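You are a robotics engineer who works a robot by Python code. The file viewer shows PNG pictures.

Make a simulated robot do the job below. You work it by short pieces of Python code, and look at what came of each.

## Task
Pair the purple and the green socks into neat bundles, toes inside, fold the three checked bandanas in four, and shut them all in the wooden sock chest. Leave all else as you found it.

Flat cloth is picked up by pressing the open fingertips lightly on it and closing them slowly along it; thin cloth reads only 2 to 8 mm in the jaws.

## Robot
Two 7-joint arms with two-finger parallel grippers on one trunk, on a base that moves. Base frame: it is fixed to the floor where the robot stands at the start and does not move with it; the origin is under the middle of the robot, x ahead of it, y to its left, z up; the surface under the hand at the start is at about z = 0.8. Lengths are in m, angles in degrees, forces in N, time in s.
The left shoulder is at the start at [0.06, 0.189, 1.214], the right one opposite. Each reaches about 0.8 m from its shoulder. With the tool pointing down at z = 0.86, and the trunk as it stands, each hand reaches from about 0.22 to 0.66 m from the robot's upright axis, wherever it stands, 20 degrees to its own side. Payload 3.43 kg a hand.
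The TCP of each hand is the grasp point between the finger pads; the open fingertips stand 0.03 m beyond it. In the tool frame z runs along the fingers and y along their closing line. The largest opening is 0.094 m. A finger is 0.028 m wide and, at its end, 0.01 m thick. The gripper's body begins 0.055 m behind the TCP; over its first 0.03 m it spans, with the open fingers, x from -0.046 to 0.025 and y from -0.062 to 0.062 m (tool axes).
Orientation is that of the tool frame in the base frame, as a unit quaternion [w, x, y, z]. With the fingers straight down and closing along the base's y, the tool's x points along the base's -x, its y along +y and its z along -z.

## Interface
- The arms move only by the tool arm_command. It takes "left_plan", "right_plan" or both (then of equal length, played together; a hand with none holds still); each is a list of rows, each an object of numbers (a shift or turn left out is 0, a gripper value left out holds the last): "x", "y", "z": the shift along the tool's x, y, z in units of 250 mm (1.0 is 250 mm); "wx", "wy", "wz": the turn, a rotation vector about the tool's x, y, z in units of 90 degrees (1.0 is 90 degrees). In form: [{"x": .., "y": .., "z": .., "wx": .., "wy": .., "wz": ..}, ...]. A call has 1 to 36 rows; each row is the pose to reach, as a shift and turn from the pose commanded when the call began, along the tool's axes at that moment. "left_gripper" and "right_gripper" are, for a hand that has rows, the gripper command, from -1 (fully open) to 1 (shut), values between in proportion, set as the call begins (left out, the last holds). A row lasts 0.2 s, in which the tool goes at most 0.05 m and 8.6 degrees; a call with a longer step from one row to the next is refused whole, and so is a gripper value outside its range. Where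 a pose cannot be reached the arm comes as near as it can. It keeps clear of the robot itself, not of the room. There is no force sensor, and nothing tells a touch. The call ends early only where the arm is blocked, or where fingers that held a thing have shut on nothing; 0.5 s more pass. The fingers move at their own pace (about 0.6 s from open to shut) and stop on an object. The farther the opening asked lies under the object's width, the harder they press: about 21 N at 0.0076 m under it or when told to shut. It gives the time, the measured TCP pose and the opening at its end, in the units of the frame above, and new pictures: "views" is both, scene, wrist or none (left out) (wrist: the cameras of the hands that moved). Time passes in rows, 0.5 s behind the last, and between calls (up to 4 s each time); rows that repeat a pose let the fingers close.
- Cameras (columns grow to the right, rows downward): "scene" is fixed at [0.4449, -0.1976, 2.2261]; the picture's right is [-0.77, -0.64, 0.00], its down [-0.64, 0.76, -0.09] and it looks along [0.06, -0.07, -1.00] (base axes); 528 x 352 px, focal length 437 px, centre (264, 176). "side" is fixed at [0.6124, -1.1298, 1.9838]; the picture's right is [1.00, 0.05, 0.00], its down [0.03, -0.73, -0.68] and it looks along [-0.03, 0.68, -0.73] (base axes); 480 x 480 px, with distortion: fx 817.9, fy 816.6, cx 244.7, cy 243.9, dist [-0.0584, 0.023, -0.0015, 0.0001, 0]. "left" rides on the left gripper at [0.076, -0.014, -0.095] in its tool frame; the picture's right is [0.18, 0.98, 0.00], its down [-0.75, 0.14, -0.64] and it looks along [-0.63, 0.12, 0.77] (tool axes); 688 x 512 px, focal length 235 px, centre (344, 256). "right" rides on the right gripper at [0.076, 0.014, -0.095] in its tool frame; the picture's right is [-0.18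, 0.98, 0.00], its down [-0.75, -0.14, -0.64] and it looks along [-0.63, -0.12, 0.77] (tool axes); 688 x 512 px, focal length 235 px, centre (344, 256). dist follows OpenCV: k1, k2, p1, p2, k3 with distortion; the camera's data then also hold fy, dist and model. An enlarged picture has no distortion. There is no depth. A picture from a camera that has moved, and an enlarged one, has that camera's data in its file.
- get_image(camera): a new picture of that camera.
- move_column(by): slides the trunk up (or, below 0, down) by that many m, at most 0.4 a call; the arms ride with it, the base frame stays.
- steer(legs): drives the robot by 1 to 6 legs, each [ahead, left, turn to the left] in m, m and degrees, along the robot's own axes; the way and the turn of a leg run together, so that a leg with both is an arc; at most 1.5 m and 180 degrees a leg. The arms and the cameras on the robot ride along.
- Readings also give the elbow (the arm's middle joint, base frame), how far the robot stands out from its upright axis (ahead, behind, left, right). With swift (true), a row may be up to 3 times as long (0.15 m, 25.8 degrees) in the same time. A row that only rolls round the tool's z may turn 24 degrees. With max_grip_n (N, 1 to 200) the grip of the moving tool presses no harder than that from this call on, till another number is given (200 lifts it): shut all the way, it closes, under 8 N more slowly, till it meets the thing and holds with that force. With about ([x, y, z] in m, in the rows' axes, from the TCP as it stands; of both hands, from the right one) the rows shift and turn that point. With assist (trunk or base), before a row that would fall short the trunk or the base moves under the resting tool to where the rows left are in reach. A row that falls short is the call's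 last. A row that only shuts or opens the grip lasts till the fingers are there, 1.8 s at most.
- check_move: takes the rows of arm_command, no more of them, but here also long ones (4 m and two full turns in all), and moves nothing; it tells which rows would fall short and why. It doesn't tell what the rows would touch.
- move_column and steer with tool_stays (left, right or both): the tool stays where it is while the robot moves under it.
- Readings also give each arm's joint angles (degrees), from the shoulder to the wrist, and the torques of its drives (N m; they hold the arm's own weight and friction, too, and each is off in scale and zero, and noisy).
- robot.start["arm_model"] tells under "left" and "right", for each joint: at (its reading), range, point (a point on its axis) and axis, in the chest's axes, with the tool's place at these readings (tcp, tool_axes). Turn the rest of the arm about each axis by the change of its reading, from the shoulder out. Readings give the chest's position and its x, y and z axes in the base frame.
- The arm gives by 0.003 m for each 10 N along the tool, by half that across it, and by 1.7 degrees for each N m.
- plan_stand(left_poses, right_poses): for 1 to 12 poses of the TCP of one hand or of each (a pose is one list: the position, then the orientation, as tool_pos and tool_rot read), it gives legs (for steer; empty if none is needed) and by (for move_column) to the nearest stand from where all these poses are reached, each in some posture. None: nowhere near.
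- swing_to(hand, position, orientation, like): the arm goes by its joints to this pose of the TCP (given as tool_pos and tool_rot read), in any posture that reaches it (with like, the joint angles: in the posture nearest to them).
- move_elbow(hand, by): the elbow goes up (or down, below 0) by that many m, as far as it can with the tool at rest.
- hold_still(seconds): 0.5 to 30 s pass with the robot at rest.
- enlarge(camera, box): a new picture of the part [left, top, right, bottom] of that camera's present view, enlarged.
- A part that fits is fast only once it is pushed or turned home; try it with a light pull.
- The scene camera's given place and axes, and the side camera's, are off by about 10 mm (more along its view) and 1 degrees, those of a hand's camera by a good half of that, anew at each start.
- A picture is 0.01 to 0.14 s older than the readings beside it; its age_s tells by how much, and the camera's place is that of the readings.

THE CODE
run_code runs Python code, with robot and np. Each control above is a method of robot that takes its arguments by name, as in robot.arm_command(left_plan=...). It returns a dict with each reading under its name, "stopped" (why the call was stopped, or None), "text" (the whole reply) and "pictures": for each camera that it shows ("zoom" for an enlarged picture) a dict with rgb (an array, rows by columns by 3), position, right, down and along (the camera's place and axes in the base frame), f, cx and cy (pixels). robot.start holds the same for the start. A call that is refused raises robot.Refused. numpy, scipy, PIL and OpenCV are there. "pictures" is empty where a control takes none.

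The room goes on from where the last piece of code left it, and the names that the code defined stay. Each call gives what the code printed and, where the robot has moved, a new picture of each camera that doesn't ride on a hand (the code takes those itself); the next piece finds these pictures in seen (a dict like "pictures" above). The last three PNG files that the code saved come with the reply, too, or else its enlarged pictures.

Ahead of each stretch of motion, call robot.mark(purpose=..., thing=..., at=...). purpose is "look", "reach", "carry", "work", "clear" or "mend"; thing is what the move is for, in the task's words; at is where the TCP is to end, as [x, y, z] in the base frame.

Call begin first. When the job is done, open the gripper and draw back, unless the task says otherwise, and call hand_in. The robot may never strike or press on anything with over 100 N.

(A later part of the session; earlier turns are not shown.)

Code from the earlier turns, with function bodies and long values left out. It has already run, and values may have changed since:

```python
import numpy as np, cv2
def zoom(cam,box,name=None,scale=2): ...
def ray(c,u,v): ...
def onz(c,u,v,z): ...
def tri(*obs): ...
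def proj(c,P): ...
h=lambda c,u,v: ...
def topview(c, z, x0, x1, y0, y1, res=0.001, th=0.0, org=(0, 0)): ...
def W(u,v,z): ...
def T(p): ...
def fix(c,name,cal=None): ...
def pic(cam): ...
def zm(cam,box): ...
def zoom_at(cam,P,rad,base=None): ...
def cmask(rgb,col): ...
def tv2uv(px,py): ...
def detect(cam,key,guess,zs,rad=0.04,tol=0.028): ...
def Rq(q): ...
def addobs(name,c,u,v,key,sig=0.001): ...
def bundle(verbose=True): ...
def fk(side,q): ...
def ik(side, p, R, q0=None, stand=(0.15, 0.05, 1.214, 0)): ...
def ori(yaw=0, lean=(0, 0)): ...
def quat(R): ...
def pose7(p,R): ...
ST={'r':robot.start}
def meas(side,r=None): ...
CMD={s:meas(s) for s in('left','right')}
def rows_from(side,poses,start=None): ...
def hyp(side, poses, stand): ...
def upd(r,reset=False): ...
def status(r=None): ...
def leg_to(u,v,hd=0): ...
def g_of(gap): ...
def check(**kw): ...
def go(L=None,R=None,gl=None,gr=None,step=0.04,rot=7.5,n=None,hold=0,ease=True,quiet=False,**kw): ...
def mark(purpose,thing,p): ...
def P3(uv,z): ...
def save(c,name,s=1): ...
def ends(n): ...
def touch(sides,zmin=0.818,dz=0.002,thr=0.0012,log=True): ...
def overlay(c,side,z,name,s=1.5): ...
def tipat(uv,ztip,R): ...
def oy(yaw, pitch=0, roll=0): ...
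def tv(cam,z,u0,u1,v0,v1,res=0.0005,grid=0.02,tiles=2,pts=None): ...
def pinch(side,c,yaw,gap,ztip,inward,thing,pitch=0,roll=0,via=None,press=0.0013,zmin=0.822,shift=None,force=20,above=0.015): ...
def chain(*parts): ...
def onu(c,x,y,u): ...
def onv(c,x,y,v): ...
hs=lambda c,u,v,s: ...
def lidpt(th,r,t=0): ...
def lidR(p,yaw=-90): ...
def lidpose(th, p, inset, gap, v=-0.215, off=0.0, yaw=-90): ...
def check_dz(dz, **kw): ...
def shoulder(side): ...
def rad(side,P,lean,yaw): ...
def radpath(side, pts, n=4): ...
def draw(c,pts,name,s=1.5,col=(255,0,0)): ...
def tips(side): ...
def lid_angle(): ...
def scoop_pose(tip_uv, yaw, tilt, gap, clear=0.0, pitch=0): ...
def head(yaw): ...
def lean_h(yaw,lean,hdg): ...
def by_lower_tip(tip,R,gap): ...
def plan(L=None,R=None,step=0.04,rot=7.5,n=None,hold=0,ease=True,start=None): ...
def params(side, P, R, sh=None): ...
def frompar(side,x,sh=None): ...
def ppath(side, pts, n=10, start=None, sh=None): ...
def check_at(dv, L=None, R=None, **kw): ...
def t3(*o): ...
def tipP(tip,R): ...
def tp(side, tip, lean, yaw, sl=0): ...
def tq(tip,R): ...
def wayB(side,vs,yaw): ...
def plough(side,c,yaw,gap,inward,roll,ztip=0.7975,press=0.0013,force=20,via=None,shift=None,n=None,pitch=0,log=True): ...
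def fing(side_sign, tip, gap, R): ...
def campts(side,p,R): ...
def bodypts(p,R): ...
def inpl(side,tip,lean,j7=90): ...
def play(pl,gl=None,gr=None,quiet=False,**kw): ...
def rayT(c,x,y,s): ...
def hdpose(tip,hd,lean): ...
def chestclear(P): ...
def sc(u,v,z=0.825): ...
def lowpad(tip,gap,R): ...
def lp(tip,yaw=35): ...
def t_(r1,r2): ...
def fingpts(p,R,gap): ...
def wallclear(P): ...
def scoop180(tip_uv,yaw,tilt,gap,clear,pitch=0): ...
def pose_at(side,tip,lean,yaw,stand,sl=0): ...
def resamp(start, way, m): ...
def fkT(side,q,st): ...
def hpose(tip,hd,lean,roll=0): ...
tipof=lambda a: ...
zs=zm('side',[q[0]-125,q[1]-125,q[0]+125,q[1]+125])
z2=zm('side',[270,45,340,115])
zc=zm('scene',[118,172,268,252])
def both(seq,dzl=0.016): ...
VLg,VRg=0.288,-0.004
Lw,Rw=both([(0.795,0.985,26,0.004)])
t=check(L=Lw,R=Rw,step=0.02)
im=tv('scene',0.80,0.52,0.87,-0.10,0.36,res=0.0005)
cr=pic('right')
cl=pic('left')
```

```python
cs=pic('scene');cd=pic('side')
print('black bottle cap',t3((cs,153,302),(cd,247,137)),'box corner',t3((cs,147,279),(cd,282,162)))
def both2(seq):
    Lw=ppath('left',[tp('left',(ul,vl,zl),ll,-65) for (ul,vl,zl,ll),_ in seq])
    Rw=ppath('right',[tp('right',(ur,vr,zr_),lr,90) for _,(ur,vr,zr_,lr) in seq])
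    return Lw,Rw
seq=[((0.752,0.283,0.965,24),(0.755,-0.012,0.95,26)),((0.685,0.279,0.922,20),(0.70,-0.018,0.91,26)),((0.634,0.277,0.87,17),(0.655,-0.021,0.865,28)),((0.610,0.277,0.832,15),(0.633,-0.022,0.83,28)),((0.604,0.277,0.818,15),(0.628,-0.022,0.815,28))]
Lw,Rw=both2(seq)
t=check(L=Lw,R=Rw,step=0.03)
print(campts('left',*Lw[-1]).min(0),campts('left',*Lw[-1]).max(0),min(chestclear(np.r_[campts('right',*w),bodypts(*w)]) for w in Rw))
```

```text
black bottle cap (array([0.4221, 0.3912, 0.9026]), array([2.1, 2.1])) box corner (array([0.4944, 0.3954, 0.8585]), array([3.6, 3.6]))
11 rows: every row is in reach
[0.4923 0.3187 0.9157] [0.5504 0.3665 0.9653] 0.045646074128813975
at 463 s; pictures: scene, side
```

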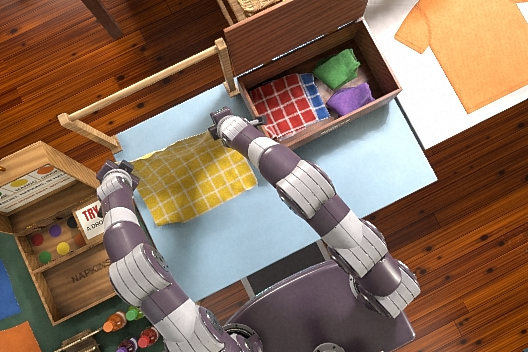

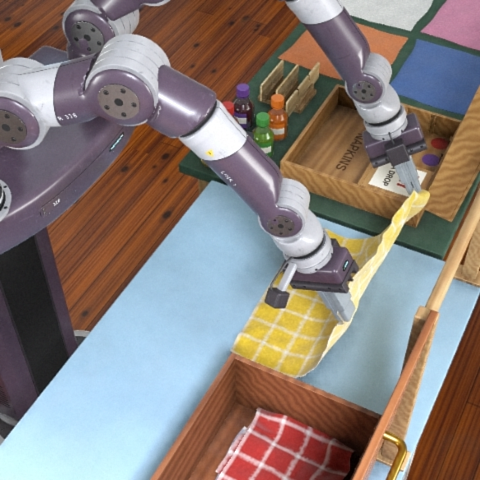

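```python
assert 'short' not in t
mark('work','yellow bandana',Rw[-1][0])
go(L=Lw,R=Rw,step=0.03)
im=tv('scene',0.803,0.52,0.87,-0.10,0.36,res=0.0005); save(im,'a.png')
cr=pic('right'); save(cr,'b.png',1.3)
cl=pic('left'); save(cl,'c.png',1.3)
```

```text
left pos [0.5961 0.2761 0.8464] err mm [-0.3  0.8 -0.6] deg [0.2 0.1 0. ] gap 0.0013 q [12.9, 54.9, 26.6, 102.5, 0.5, -19.0, -78.2]
right pos [ 0.6161 -0.0283  0.8427] err mm [ 1.1 -1.   1.2] deg [ 0.  -0.   0.1] gap 0.0018 q [-22.5, 58.7, 26.9, 99.5, -0.1, -33.3, -67.7]
t 466.7 stand [0.1818 0.004 ] 0.0 chest z 1.237 stopped None
at 467 s; pictures: scene, side, a.png, b.png, c.png
```

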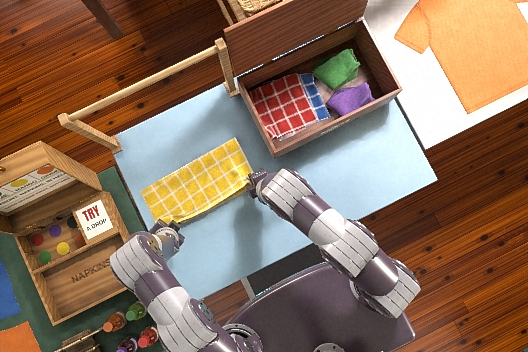

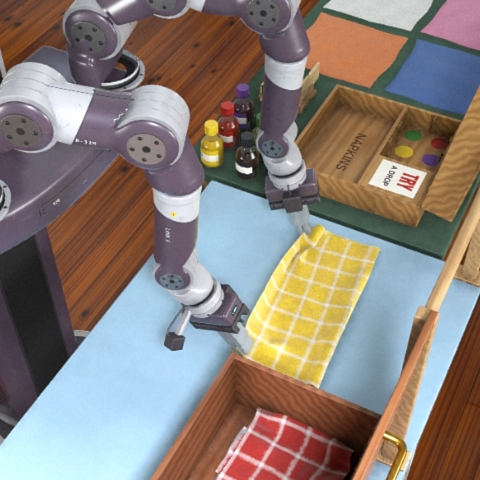

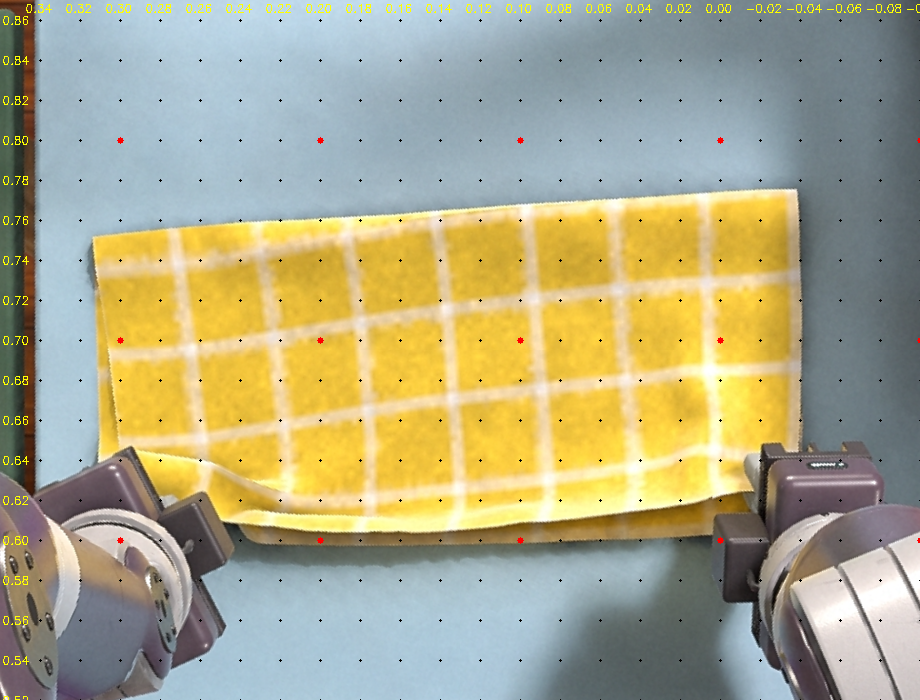

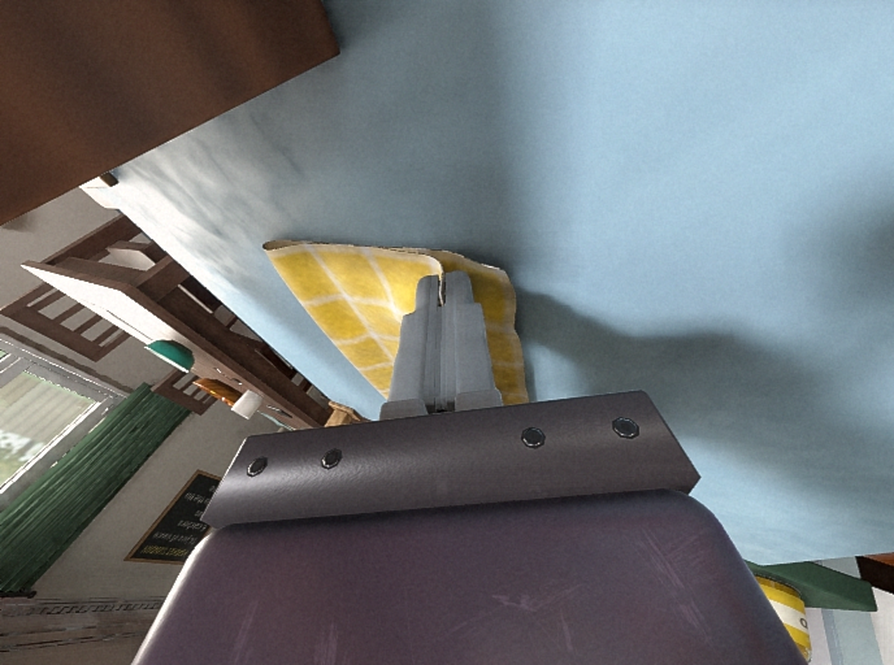

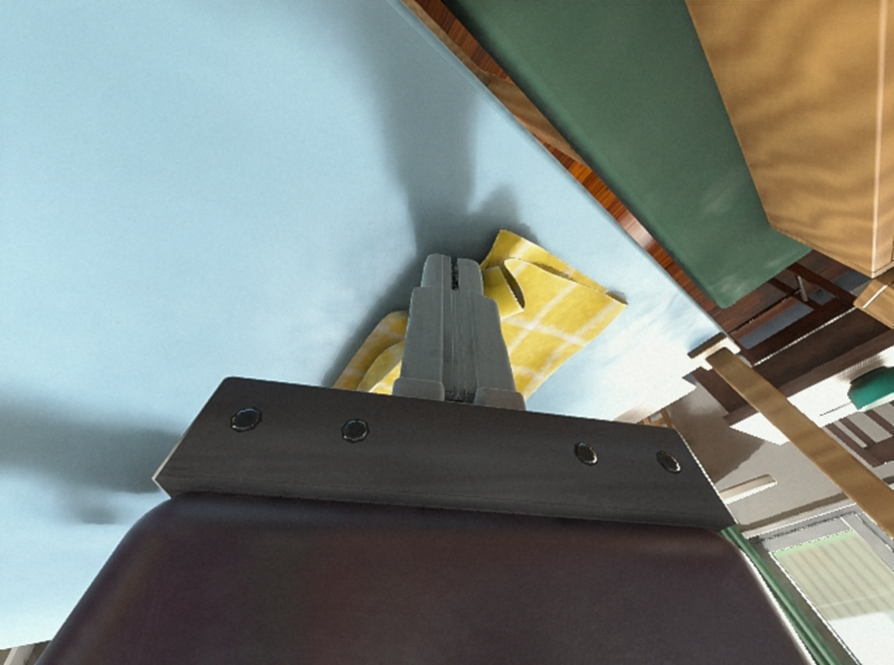

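```python
for side,tip,yaw,q0 in (('left',(0.762,-0.024,0.7975),-150,[-23,70,10,50,0,40,-130]),('right',(0.762,-0.024,0.7975),180,[-16,70,10,50,0,40,-160]),('left',(0.62,-0.024,0.7975),-20,[-30,60,10,80,0,20,10]),('right',(0.62,-0.024,0.7975),-20,[-22,60,10,80,0,20,40])):
    for lean in (0,5,10,15):
        x=tp(side,tip,lean,yaw);p_,R_=frompar(side,np.r_[x[0],x[1],x[2],x[3]])
        for cz in (1.237,1.19):
            q,e=ik(side,p_,R_,q0,stand=(0.182,0.004,cz,0))
            pts=fkT(side,q,(0.182,0.004,cz))[2]
            print(side,tip[0],lean,cz,q.round(0),round(e,4),'elbow',pts[3].round(2),'wrist',pts[5].round(2))
```

```text
left 0.762 0 1.237 [ -23.  105.  -12.   32.   -0.   54. -127.] 0.008 elbow [0.53 0.07 1.16] wrist [ 0.75 -0.02  1.03]
left 0.762 0 1.19 [ -23.   95.  -12.   42.   -0.   54. -127.] 0.0033 elbow [0.54 0.07 1.16] wrist [ 0.76 -0.02  1.03]
left 0.762 5 1.237 [ -23.   94.    2.   33.    0.   46. -127.] 0.0 elbow [0.53 0.07 1.17] wrist [ 0.74 -0.02  1.03]
left 0.762 5 1.19 [ -23.   83.    5.   43.    0.   44. -127.] 0.0 elbow [0.53 0.07 1.18] wrist [ 0.74 -0.02  1.03]
left 0.762 10 1.237 [ -23.   86.    8.   43.    0.   33. -128.] 0.0 elbow [0.53 0.07 1.2 ] wrist [ 0.72 -0.01  1.03]
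left 0.762 10 1.19 [ -23.   75.   13.   49.    0.   33. -128.] 0.0 elbow [0.53 0.07 1.2 ] wrist [ 0.72 -0.01  1.03]
left 0.762 15 1.237 [ -23.   80.   14.   48.    0.   23. -128.] 0.0 elbow [0.53 0.07 1.22] wrist [ 0.71 -0.    1.02]
left 0.762 15 1.19 [ -23.   70.   18.   54.    0.   23. -128.] 0.0 elbow [0.53 0.07 1.21] wrist [ 0.71 -0.    1.02]
right 0.762 0 1.237 [ -17.   95.    0.   33.    0.   51. -163.] 0.0 elbow [ 0.54 -0.09  1.17] wrist [ 0.76 -0.02  1.03]
right 0.762 0 1.19 [ -17.   82.    6.   41.    0.   50. -163.] 0.0 elbow [ 0.54 -0.09  1.18] wrist [ 0.76 -0.02  1.03]
right 0.762 5 1.237 [ -17.   86.    7.   43.    0.   38. -163.] 0.0 elbow [ 0.54 -0.09  1.2 ] wrist [ 0.74 -0.03  1.03]
right 0.762 5 1.19 [ -17.   75.   12.   49.    0.   39. -163.] 0.0 elbow [ 0.54 -0.09  1.2 ] wrist [ 0.74 -0.03  1.03]
right 0.762 10 1.237 [ -17.   79.   15.   48.   -0.   28. -163.] 0.0 elbow [ 0.54 -0.09  1.22] wrist [ 0.72 -0.04  1.03]
right 0.762 10 1.19 [ -17.   70.   16.   55.   -0.   28. -163.] 0.0 elbow [ 0.54 -0.09  1.22] wrist [ 0.72 -0.04  1.03]
right 0.762 15 1.237 [ -17.   75.   20.   52.   -0.   18. -163.] 0.0 elbow [ 0.53 -0.09  1.23] wrist [ 0.7  -0.04  1.02]
right 0.762 15 1.19 [ -17.   67.   19.   61.   -0.   19. -163.] 0.0 elbow [ 0.53 -0.09  1.23] wrist [ 0.7  -0.04  1.02]
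left 0.62 0 1.237 [-30.  70.  13.  76.   0.  20.  10.] 0.0 elbow [0.51 0.04 1.27] wrist [ 0.62 -0.02  1.03]
left 0.62 0 1.19 [-30.  63.  13.  82.   0.  22.  10.] 0.0 elbow [0.5  0.04 1.27] wrist [ 0.62 -0.02  1.03]
left 0.62 5 1.237 [-30.  67.  16.  80.   0.  11.   9.] 0.0 elbow [0.51 0.04 1.28] wrist [ 0.6  -0.01  1.03]
left 0.62 5 1.19 [-30.  60.  15.  87.   0.  13.  10.] 0.0 elbow [0.5  0.04 1.28] wrist [ 0.6  -0.01  1.03]
left 0.62 10 1.237 [-30.  66.  18.  84.   3.   2.   7.] 0.0 elbow [0.51 0.04 1.29] wrist [ 0.58 -0.    1.03]
left 0.62 10 1.19 [-30.  58.  18.  90.   2.   4.   8.] 0.0 elbow [0.5  0.05 1.28] wrist [ 0.58 -0.    1.03]
left 0.62 15 1.237 [-30.  65.  20.  88.  -2.  -7.  11.] 0.0 elbow [0.5  0.04 1.29] wrist [0.57 0.01 1.02]
left 0.62 15 1.19 [-30.  56.  20.  93.  -2.  -5.  12.] 0.0 elbow [0.5  0.05 1.28] wrist [0.57 0.01 1.02]
right 0.62 0 1.237 [-23.  67.  16.  82.   0.  15.  43.] 0.0 elbow [ 0.52 -0.06  1.28] wrist [ 0.62 -0.02  1.03]
right 0.62 0 1.19 [-23.  59.  16.  88.   0.  17.  43.] 0.0 elbow [ 0.51 -0.07  1.28] wrist [ 0.62 -0.02  1.03]
right 0.62 5 1.237 [-23.  66.  16.  87.   0.   6.  43.] 0.0 elbow [ 0.52 -0.06  1.29] wrist [ 0.6  -0.03  1.03]
right 0.62 5 1.19 [-23.  57.  18.  92.   0.   9.  43.] 0.0 elbow [ 0.51 -0.07  1.29] wrist [ 0.6  -0.03  1.03]
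right 0.62 10 1.237 [-23.  64.  19.  90.   0.  -3.  43.] 0.0 elbow [ 0.52 -0.07  1.29] wrist [ 0.58 -0.04  1.03]
right 0.62 10 1.19 [-23.  55.  20.  95.   2.  -0.  41.] 0.0 elbow [ 0.51 -0.07  1.29] wrist [ 0.58 -0.04  1.03]
right 0.62 15 1.237 [-23.  63.  20.  94.   0. -12.  43.] 0.0 elbow [ 0.52 -0.07  1.29] wrist [ 0.56 -0.05  1.02]
right 0.62 15 1.19 [-23.  53.  24.  98.   0.  -9.  43.] 0.0 elbow [ 0.51 -0.07  1.29] wrist [ 0.56 -0.05  1.02]
at 467 s; pictures: none, as the robot has not moved
```

```python
Lw=ppath('left',[tp('left',(0.598,0.276,0.86),13,-70),tp('left',(0.68,0.21,0.90),8,-115),tp('left',(0.755,0.125,0.885),8,-160)])
Rw=ppath('right',[tp('right',(0.606,-0.03,0.85),26,85),tp('right',(0.608,-0.03,0.87),12,40),tp('right',(0.617,-0.027,0.855),2,-5)])
t=check(L=Lw,R=Rw); assert 'short' not in t
print(min(chestclear(np.r_[campts('right',*w),bodypts(*w)]) for w in Rw), np.max([campts('left',*w).max(0) for w in Lw],0))
mark('reach','yellow bandana',Rw[-1][0])
pl=plan(L=Lw,R=Rw)
for s in pl: pl[s]=[CMD[s]]*2+pl[s]
play(pl,gl=0.034,gr=0.034)
im=tv('scene',0.803,0.52,0.87,-0.10,0.36,res=0.0005); save(im,'a.png')
cr=pic('right'); save(cr,'b.png',1.3)
cl=pic('left'); save(cl,'c.png',1.3)
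```

```text
16 rows: every row is in reach
0.023953088417454936 [0.837  0.3695 1.0623]
left pos [0.7505 0.1264 0.9139] err mm [-0.4  0.8 -0.8] deg [ 0.   0.  -0.2] gap 0.0343 q [-7.6, 63.6, 8.0, 74.9, 0.1, 25.4, -152.5]
right pos [ 0.6167 -0.0289  0.8864] err mm [ 0.7 -1.5  1.4] deg [-0.1 -0.1 -0. ] gap 0.0338 q [-22.6, 56.2, 14.6, 94.4, -0.4, 12.6, 27.8]
t 471.1 stand [0.1818 0.004 ] 0.0 chest z 1.237 stopped None
at 471 s; pictures: scene, side, a.png, b.png, c.png
```

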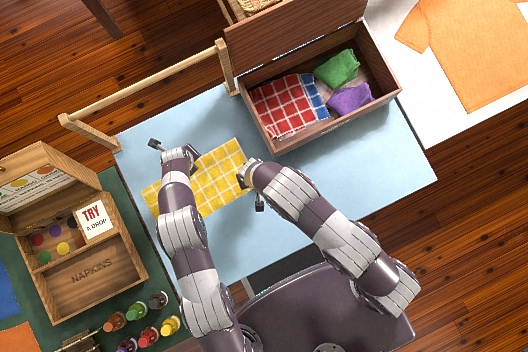

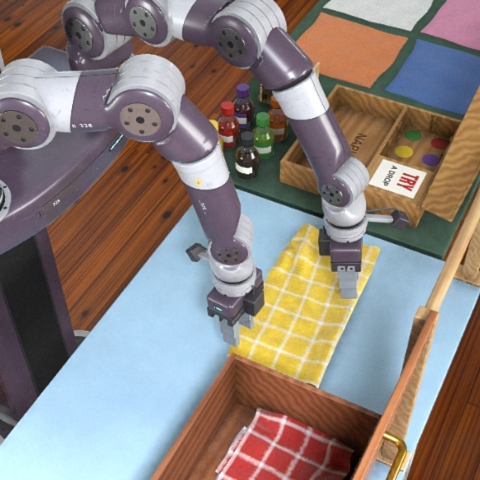

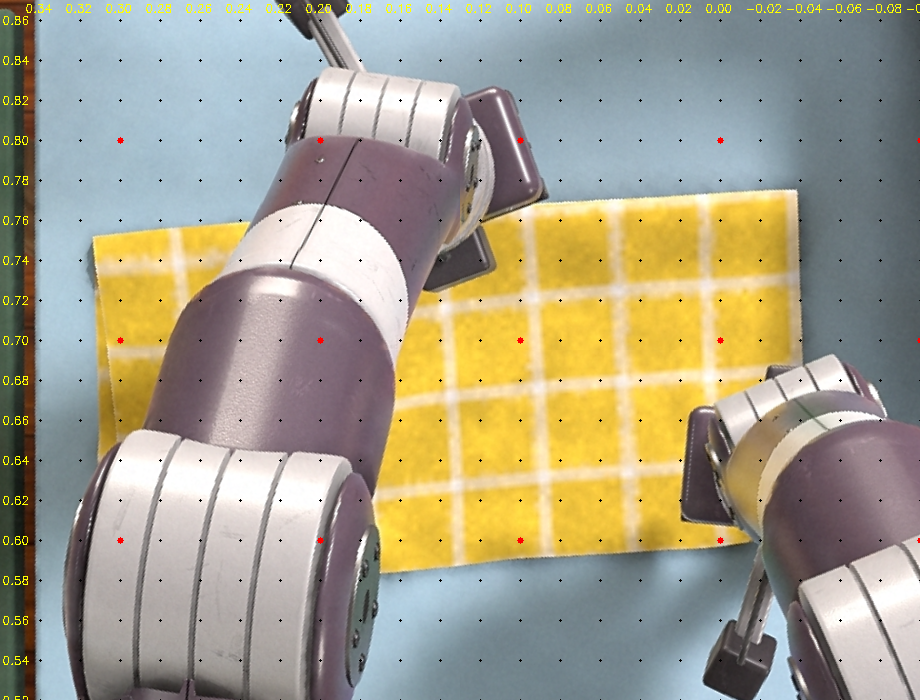

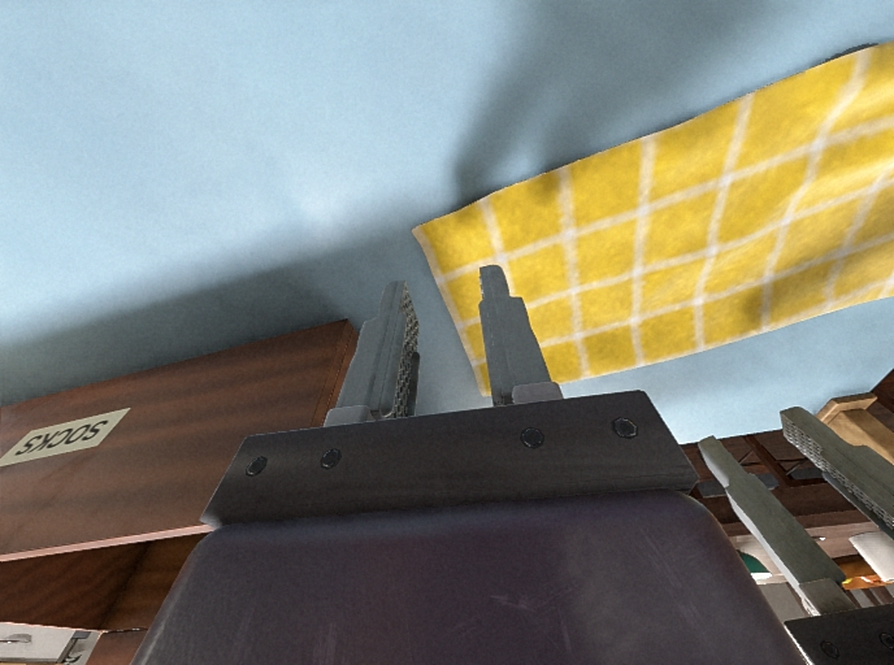

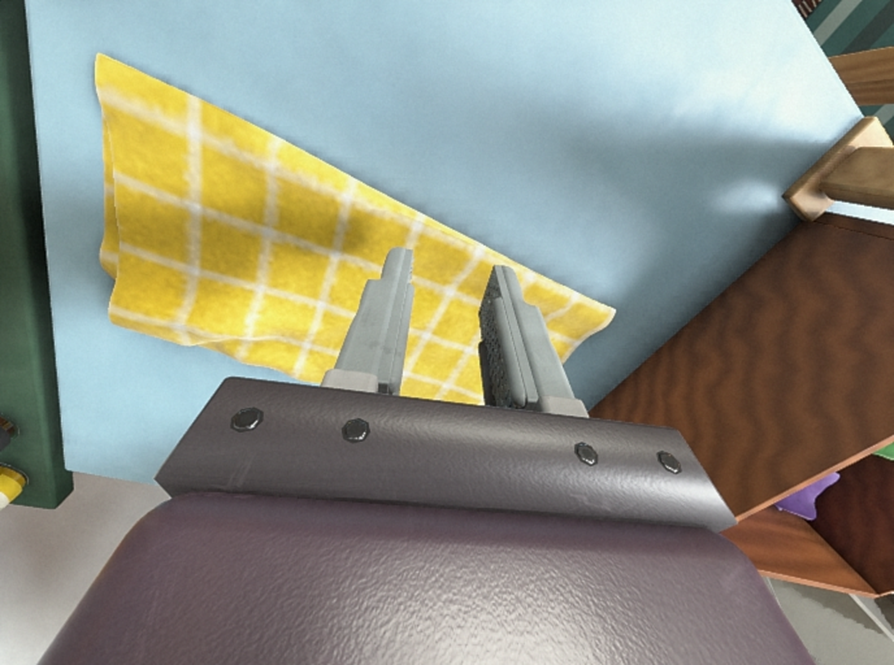

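```python
zr=zm('right',[300,140,390,230]); save(zr,'a.png',1.5)
im=tv('right',0.803,0.57,0.68,-0.08,0.04,res=0.0002,grid=0.01,tiles=1); save(im,'b.png',1.3)
cd=pic('side');q=proj(cd,W(0.62,-0.03,0.80))
zs=zm('side',[q[0]-22,q[1]-22,q[0]+22,q[1]+22]); save(zs,'c.png',1.6)
```

```text
at 471 s; pictures: a.png, b.png, c.png
```

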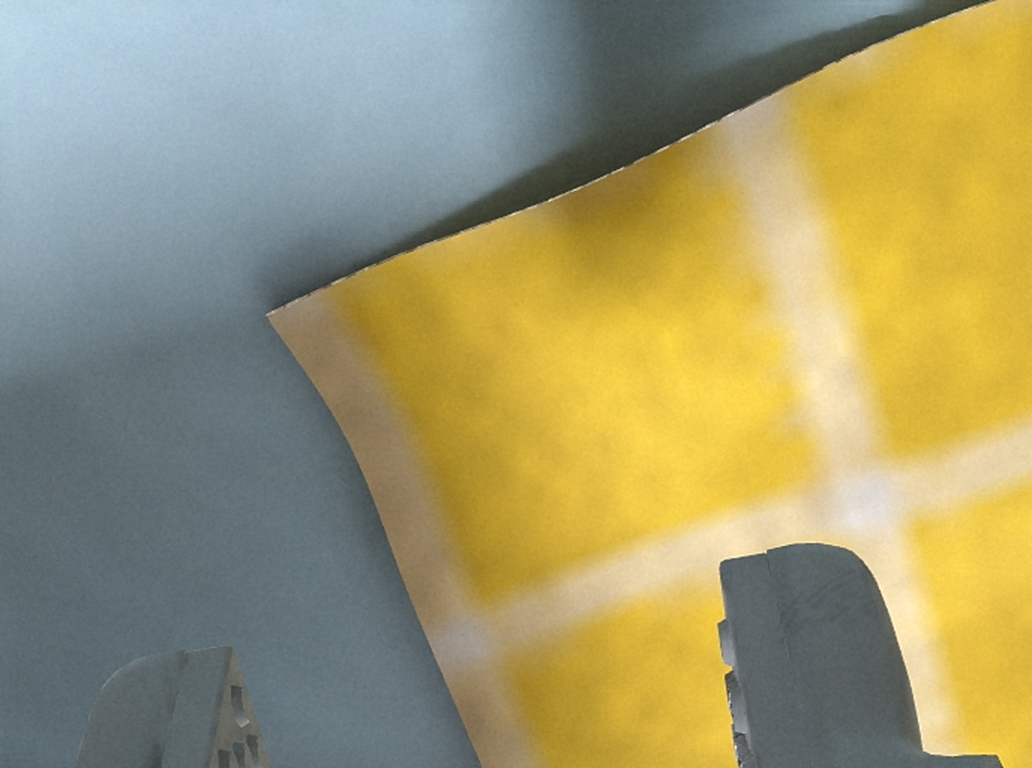

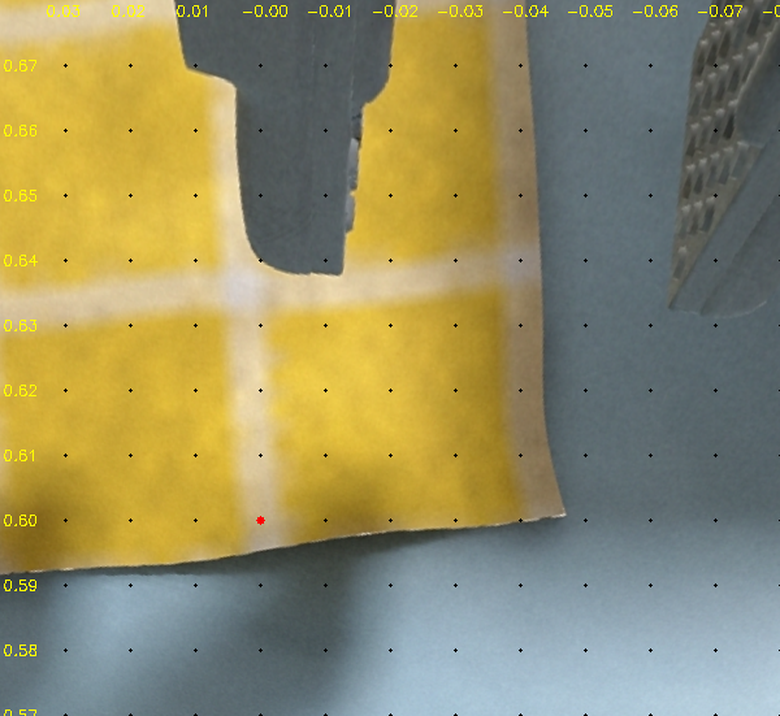

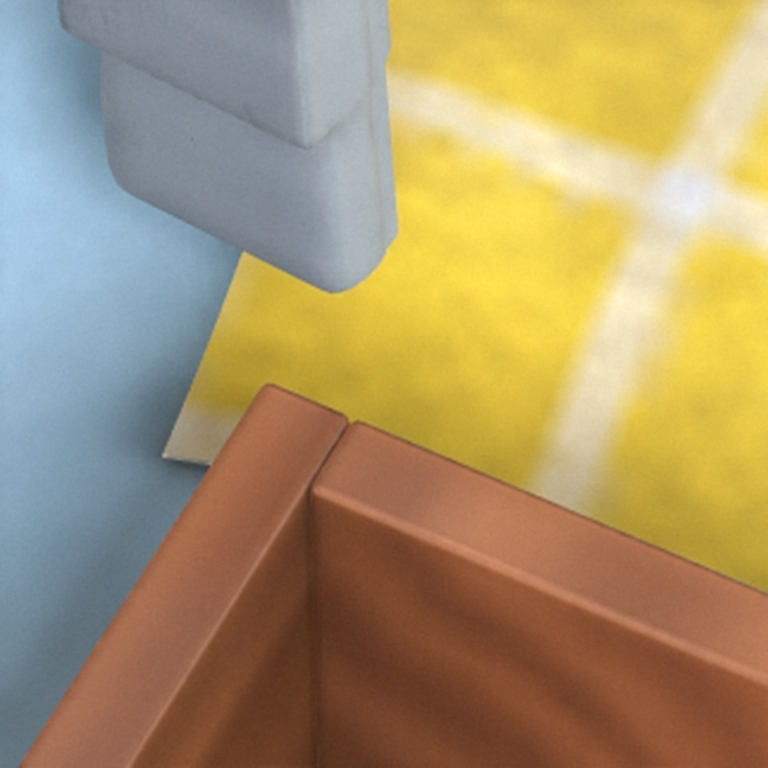

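```python
Rp=oy(-3,0,6); cp=np.array([0.622,-0.0275])
p=tipat(cp,0.8015,Rp)
mark('reach','yellow bandana',p)
check(R=[(p,Rp)])
go(R=[(p,Rp)],gr=0.04,step=0.02,quiet=True)
def feel(side,thr,dz=0.0015,nmax=4):
    K='L' if side=='left' else 'R'
    for i in range(nmax+1):
        e=meas(side)[0]-CMD[side][0];print('z',meas(side)[0][2].round(4),'err',(e*1000).round(1),ST['r'][side+'_joint torques'][1:4])
        if e[2]>thr or i==nmax: break
        p,R=CMD[side];r=go(**{K:[(p-[0,0,dz],R)]},n=1,quiet=True)
        if r['stopped']: break
feel('right',0.0023)
print(np.array(tips('right')).round(4),ST['r']['right_joint angles'])
zr=zm('right',[280,160,410,260]); save(zr,'a.png',1.5)
```

```text
2 rows: every row is in reach
z 0.832 err [ 1.8 -1.3  0.7] [-16.16, -8.13, -1.72]
z 0.8315 err [ 1.4 -1.4  1.7] [-15.7, -8.33, -1.91]
z 0.8311 err [ 1.3 -1.6  2.8] [-13.68, -7.7, -1.69]
[[ 0.6363 -0.0495  0.7992]
 [ 0.6384 -0.0102  0.8034]
 [ 0.6083 -0.048   0.7992]
 [ 0.6104 -0.0087  0.8033]] [-19.0, 63.5, 19.9, 83.3, 27.4, 12.1, -5.0]
at 473 s; pictures: scene, side, a.png
```

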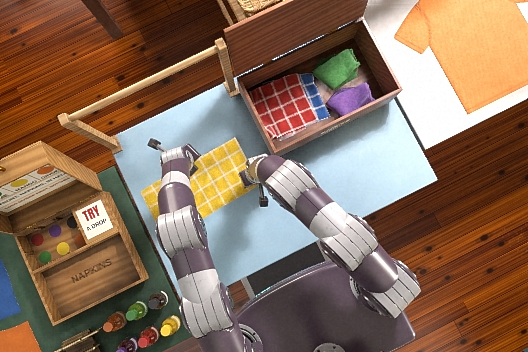

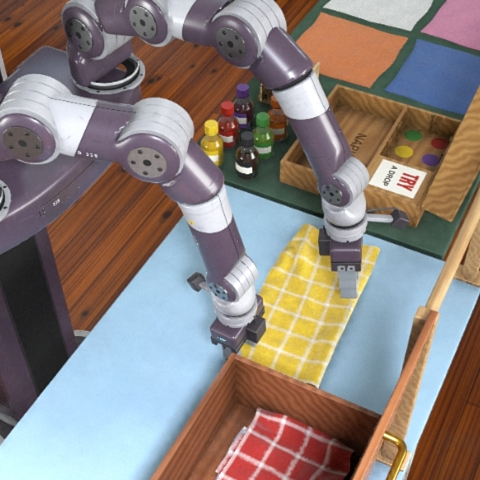

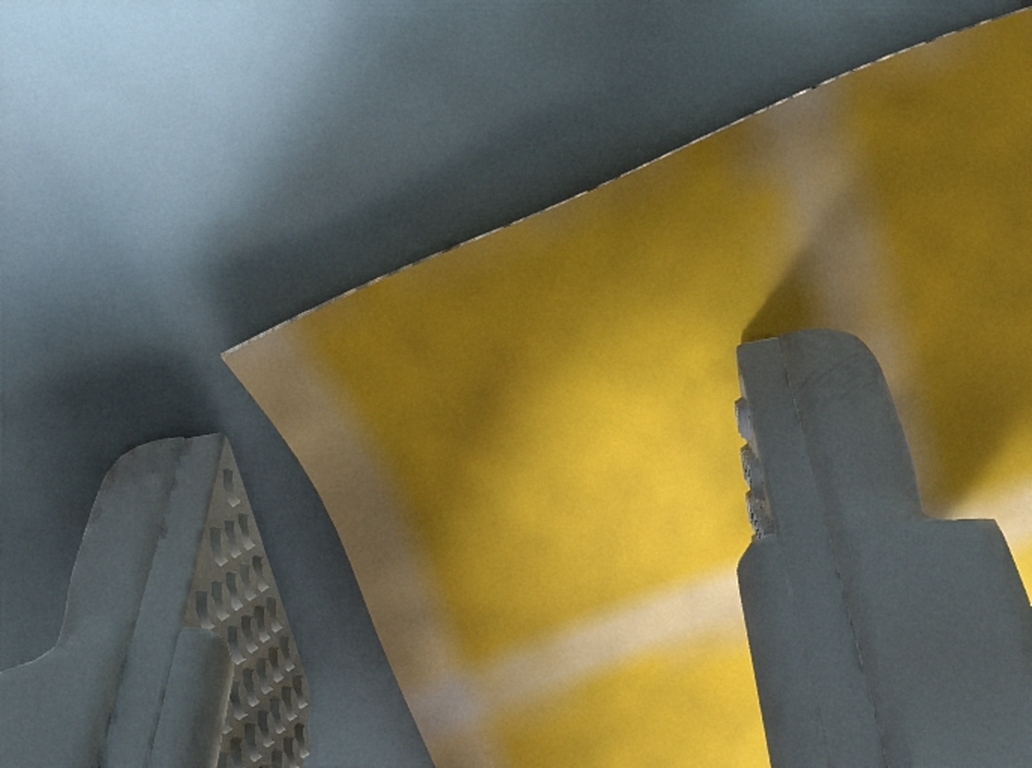

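```python
p0,R0=CMD['right']
p2=p0+[0.0008,0.0155,0.0008]
go(R=[(p2,R0)],gr=0.0,n=3,ease=False,hold=1,max_grip_n=20)
zr=zm('right',[280,160,410,260]); save(zr,'a.png',1.5)
cr=pic('right'); save(cr,'b.png',1.3)
```

```text
left pos [0.7504 0.1265 0.914 ] err mm [-0.5  0.9 -0.7] deg [ 0.   0.  -0.1] gap 0.0343 q [-7.5, 63.6, 8.0, 74.9, 0.2, 25.3, -152.5]
right pos [ 0.6237 -0.0165  0.8313] err mm [ 1.1 -1.4  2.2] deg [0.  0.  0.1] gap 0.0017 q [-21.0, 64.8, 18.0, 82.8, 24.9, 12.9, -0.4]
t 474.4 stand [0.1818 0.004 ] 0.0 chest z 1.2371 stopped None
at 474 s; pictures: scene, side, a.png, b.png
```

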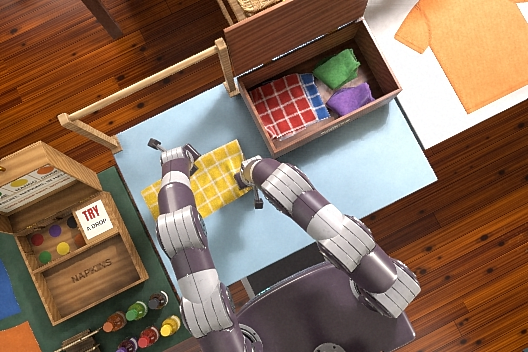

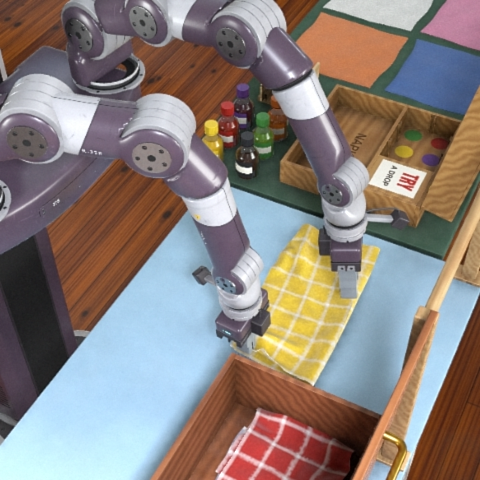

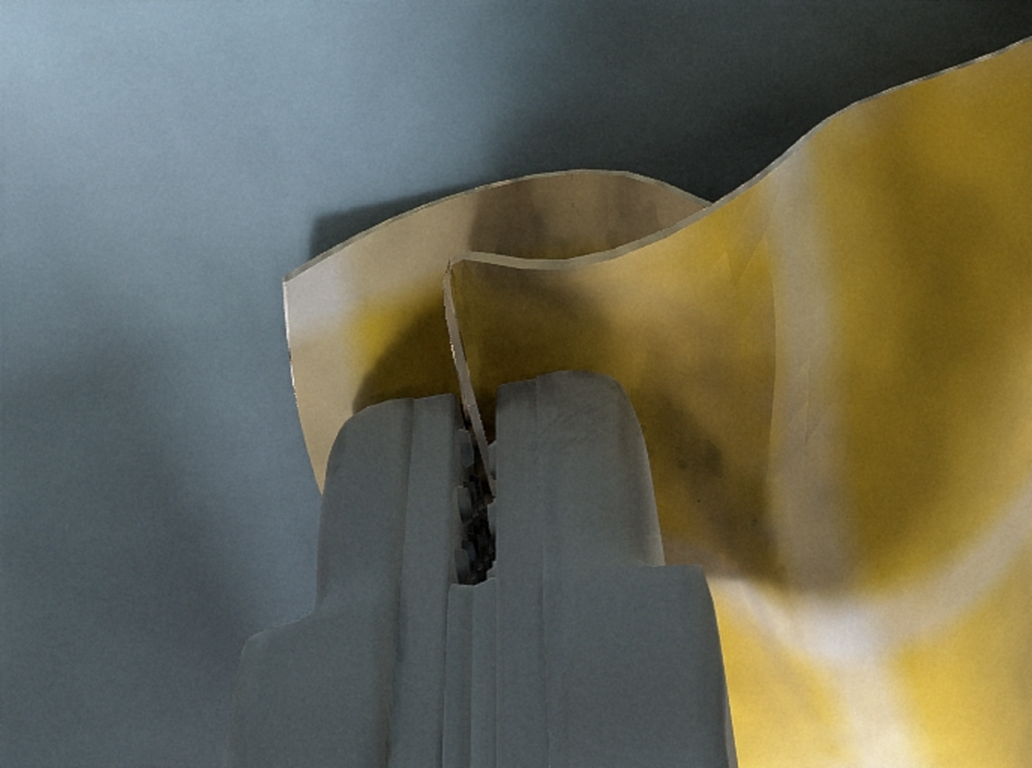

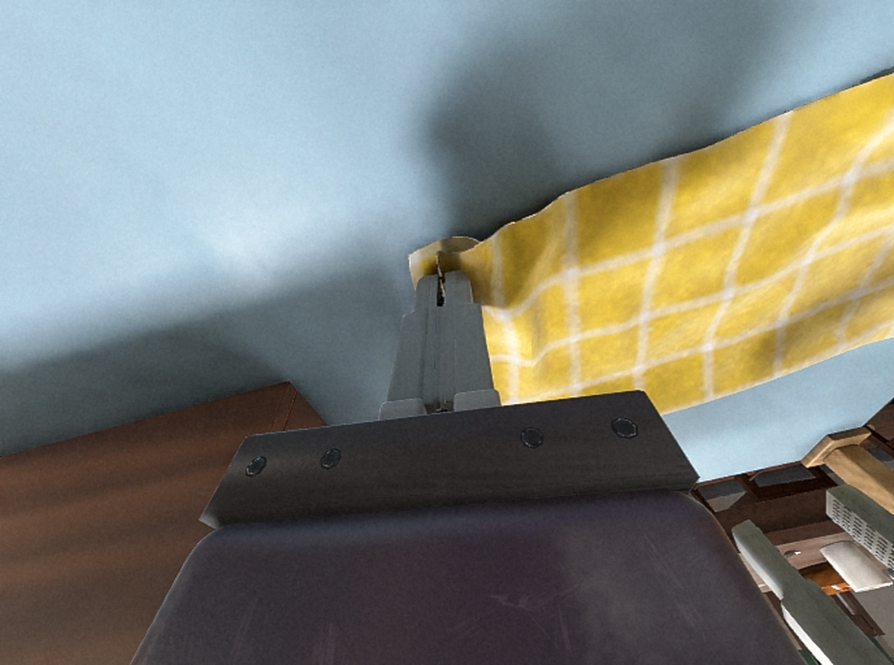

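```python
Rp=oy(-3,0,4.5); cp=np.array([0.623,-0.0225])
p0,R0=CMD['right']
mark('mend','yellow bandana',tipat(cp,0.80,Rp))
play({'right':[(p0+[0,0.003,0.006],R0)]},quiet=True)
play({'right':[(p0+[0,0.0,0.012],R0),(tipat(cp,0.812,Rp),Rp),(tipat(cp,0.812,Rp),Rp)]},gr=0.036,quiet=True)
zr=zm('right',[280,160,410,260]); save(zr,'a.png',1.5)
im=tv('right',0.802,0.57,0.68,-0.08,0.04,res=0.0002,grid=0.01,tiles=1); save(im,'b.png',1.3)
print(np.array(tips('right')).round(4))
```

```text
[[ 0.6374 -0.0426  0.8122]
 [ 0.6392 -0.007   0.8151]
 [ 0.6094 -0.0412  0.8121]
 [ 0.6112 -0.0056  0.815 ]]
at 476 s; pictures: scene, side, a.png, b.png
```

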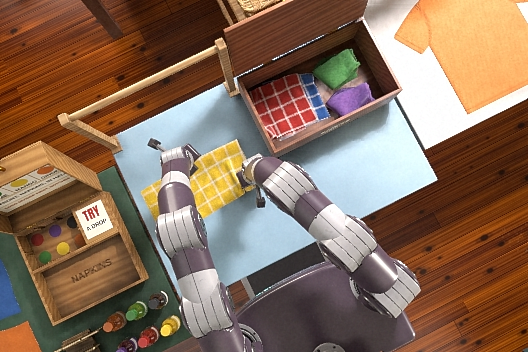

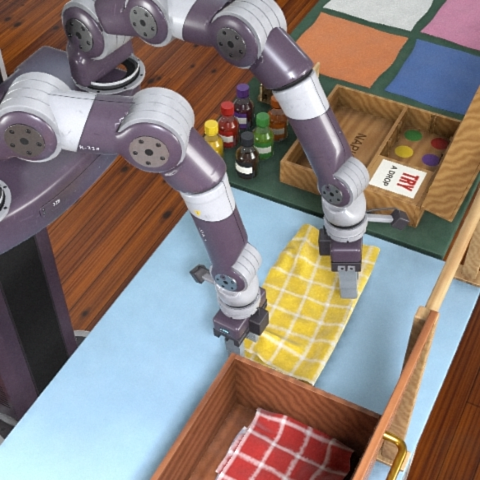

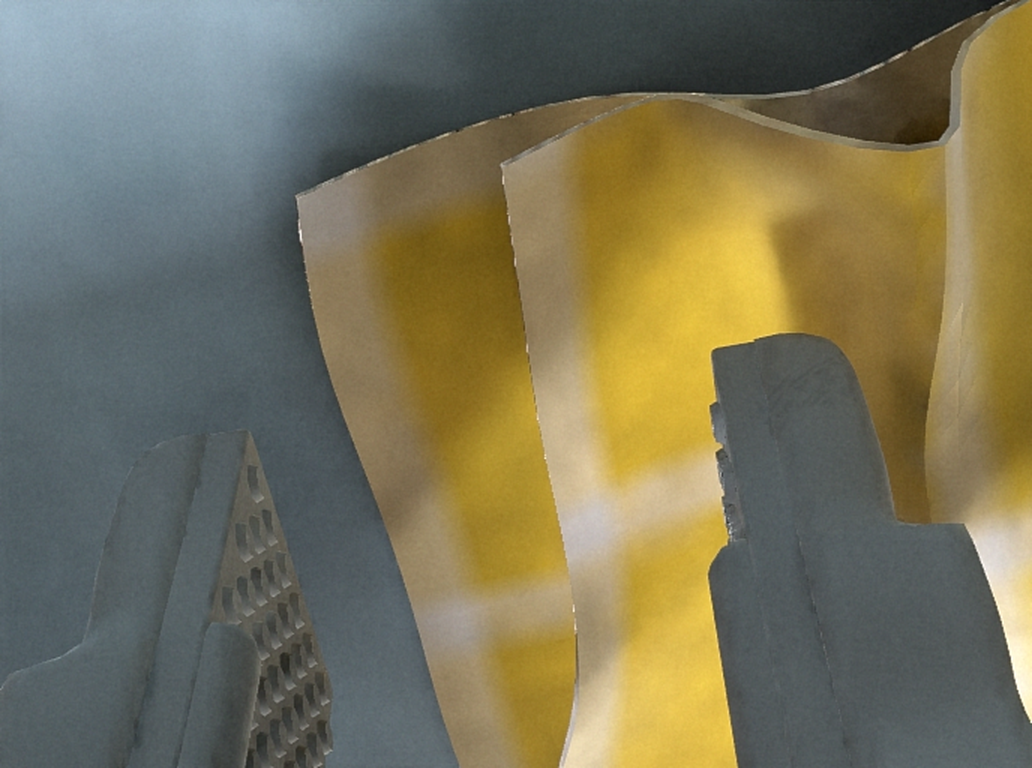

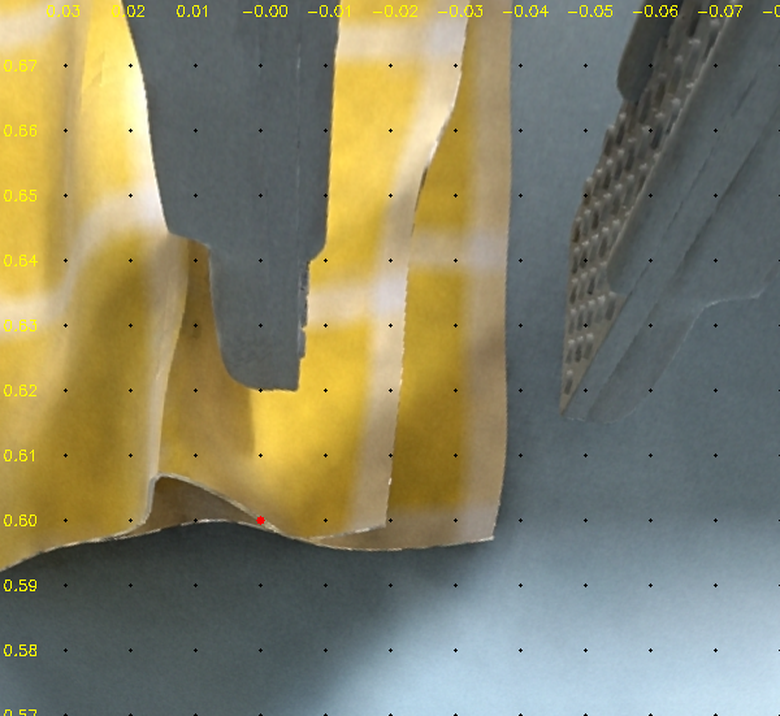

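```python
Rp=oy(-3,0,4); cp=np.array([0.617,-0.0135])
p=tipat(cp,0.800,Rp)
mark('mend','yellow bandana',p)
go(R=[(p+[0,0,0.01],Rp),(p,Rp)],gr=0.031,step=0.01,quiet=True)
feel('right',0.0026,dz=0.0012,nmax=3)
print(np.array(tips('right')).round(4),CMD['right'][0])
zr=zm('right',[280,160,410,260]); save(zr,'a.png',1.5)
```

```text
z 0.8308 err [ 1.2 -1.1  0.9] [-16.05, -8.06, -1.57]
z 0.8308 err [ 1.4 -1.5  2.1] [-15.03, -8.33, -1.55]
z 0.8307 err [ 1.3 -1.   3.2] [-13.74, -7.72, -1.62]
[[ 0.6314 -0.0308  0.7997]
 [ 0.633   0.      0.8018]
 [ 0.6034 -0.0293  0.7998]
 [ 0.6051  0.0015  0.8018]] [ 0.6169 -0.0156  0.8275]
at 478 s; pictures: scene, side, a.png
```

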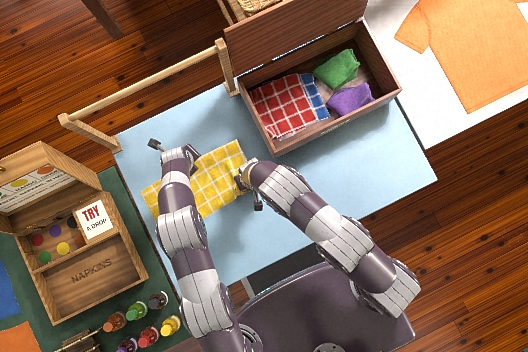

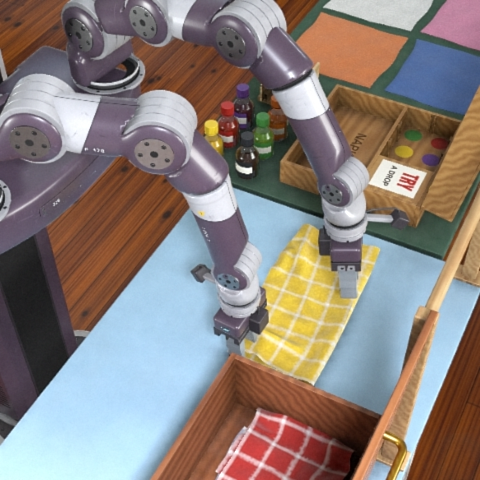

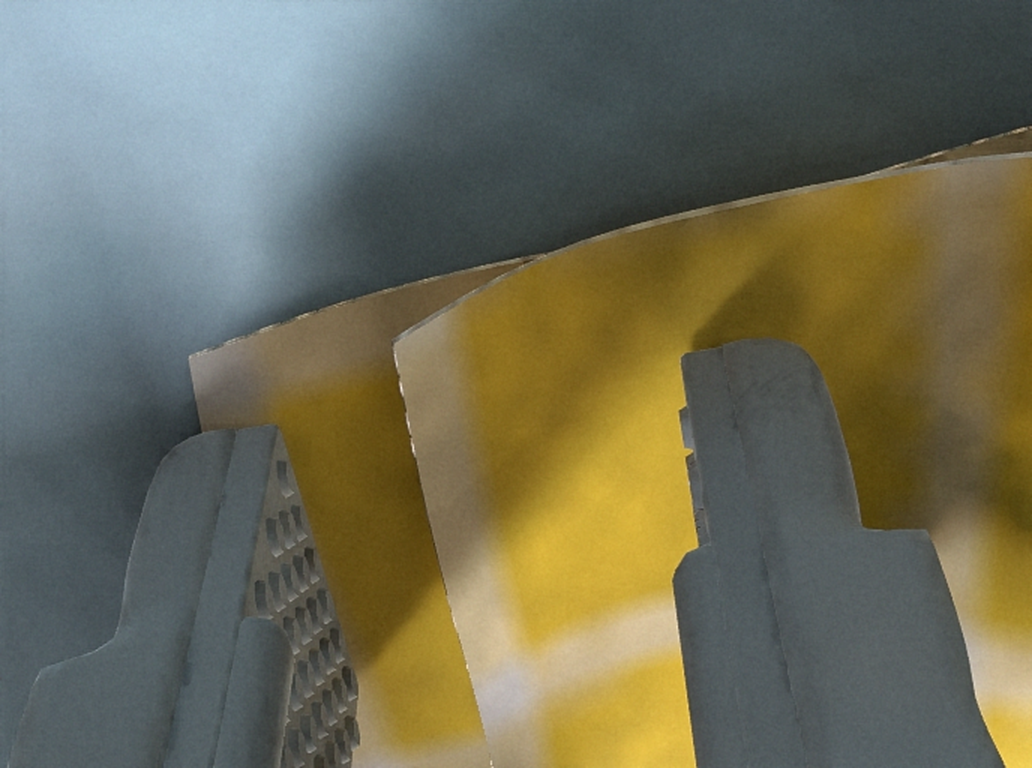

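```python
R2=oy(-3,0,8)
p2=tipat(cp+[0.0006,0.011],0.7973,R2)
go(R=[(p2,R2)],gr=0.0,n=2,ease=False,hold=2,max_grip_n=20)
zr=zm('right',[280,160,410,260]); save(zr,'a.png',1.5)
im=tv('scene',0.803,0.56,0.82,-0.10,0.12,res=0.0004); save(im,'b.png',1.2)
```

```text
left pos [0.7503 0.1267 0.914 ] err mm [-0.6  1.1 -0.7] deg [ 0.   0.  -0.1] gap 0.0343 q [-7.5, 63.6, 8.0, 74.9, 0.2, 25.4, -152.5]
right pos [ 0.6187 -0.0083  0.8305] err mm [ 1.3 -1.6  3.5] deg [-0.  -0.3 -0.1] gap 0.0053 q [-21.5, 62.4, 22.9, 80.8, 35.5, 12.4, -10.3]
t 478.8 stand [0.1818 0.004 ] 0.0 chest z 1.2371 stopped None
at 479 s; pictures: scene, side, a.png, b.png
```

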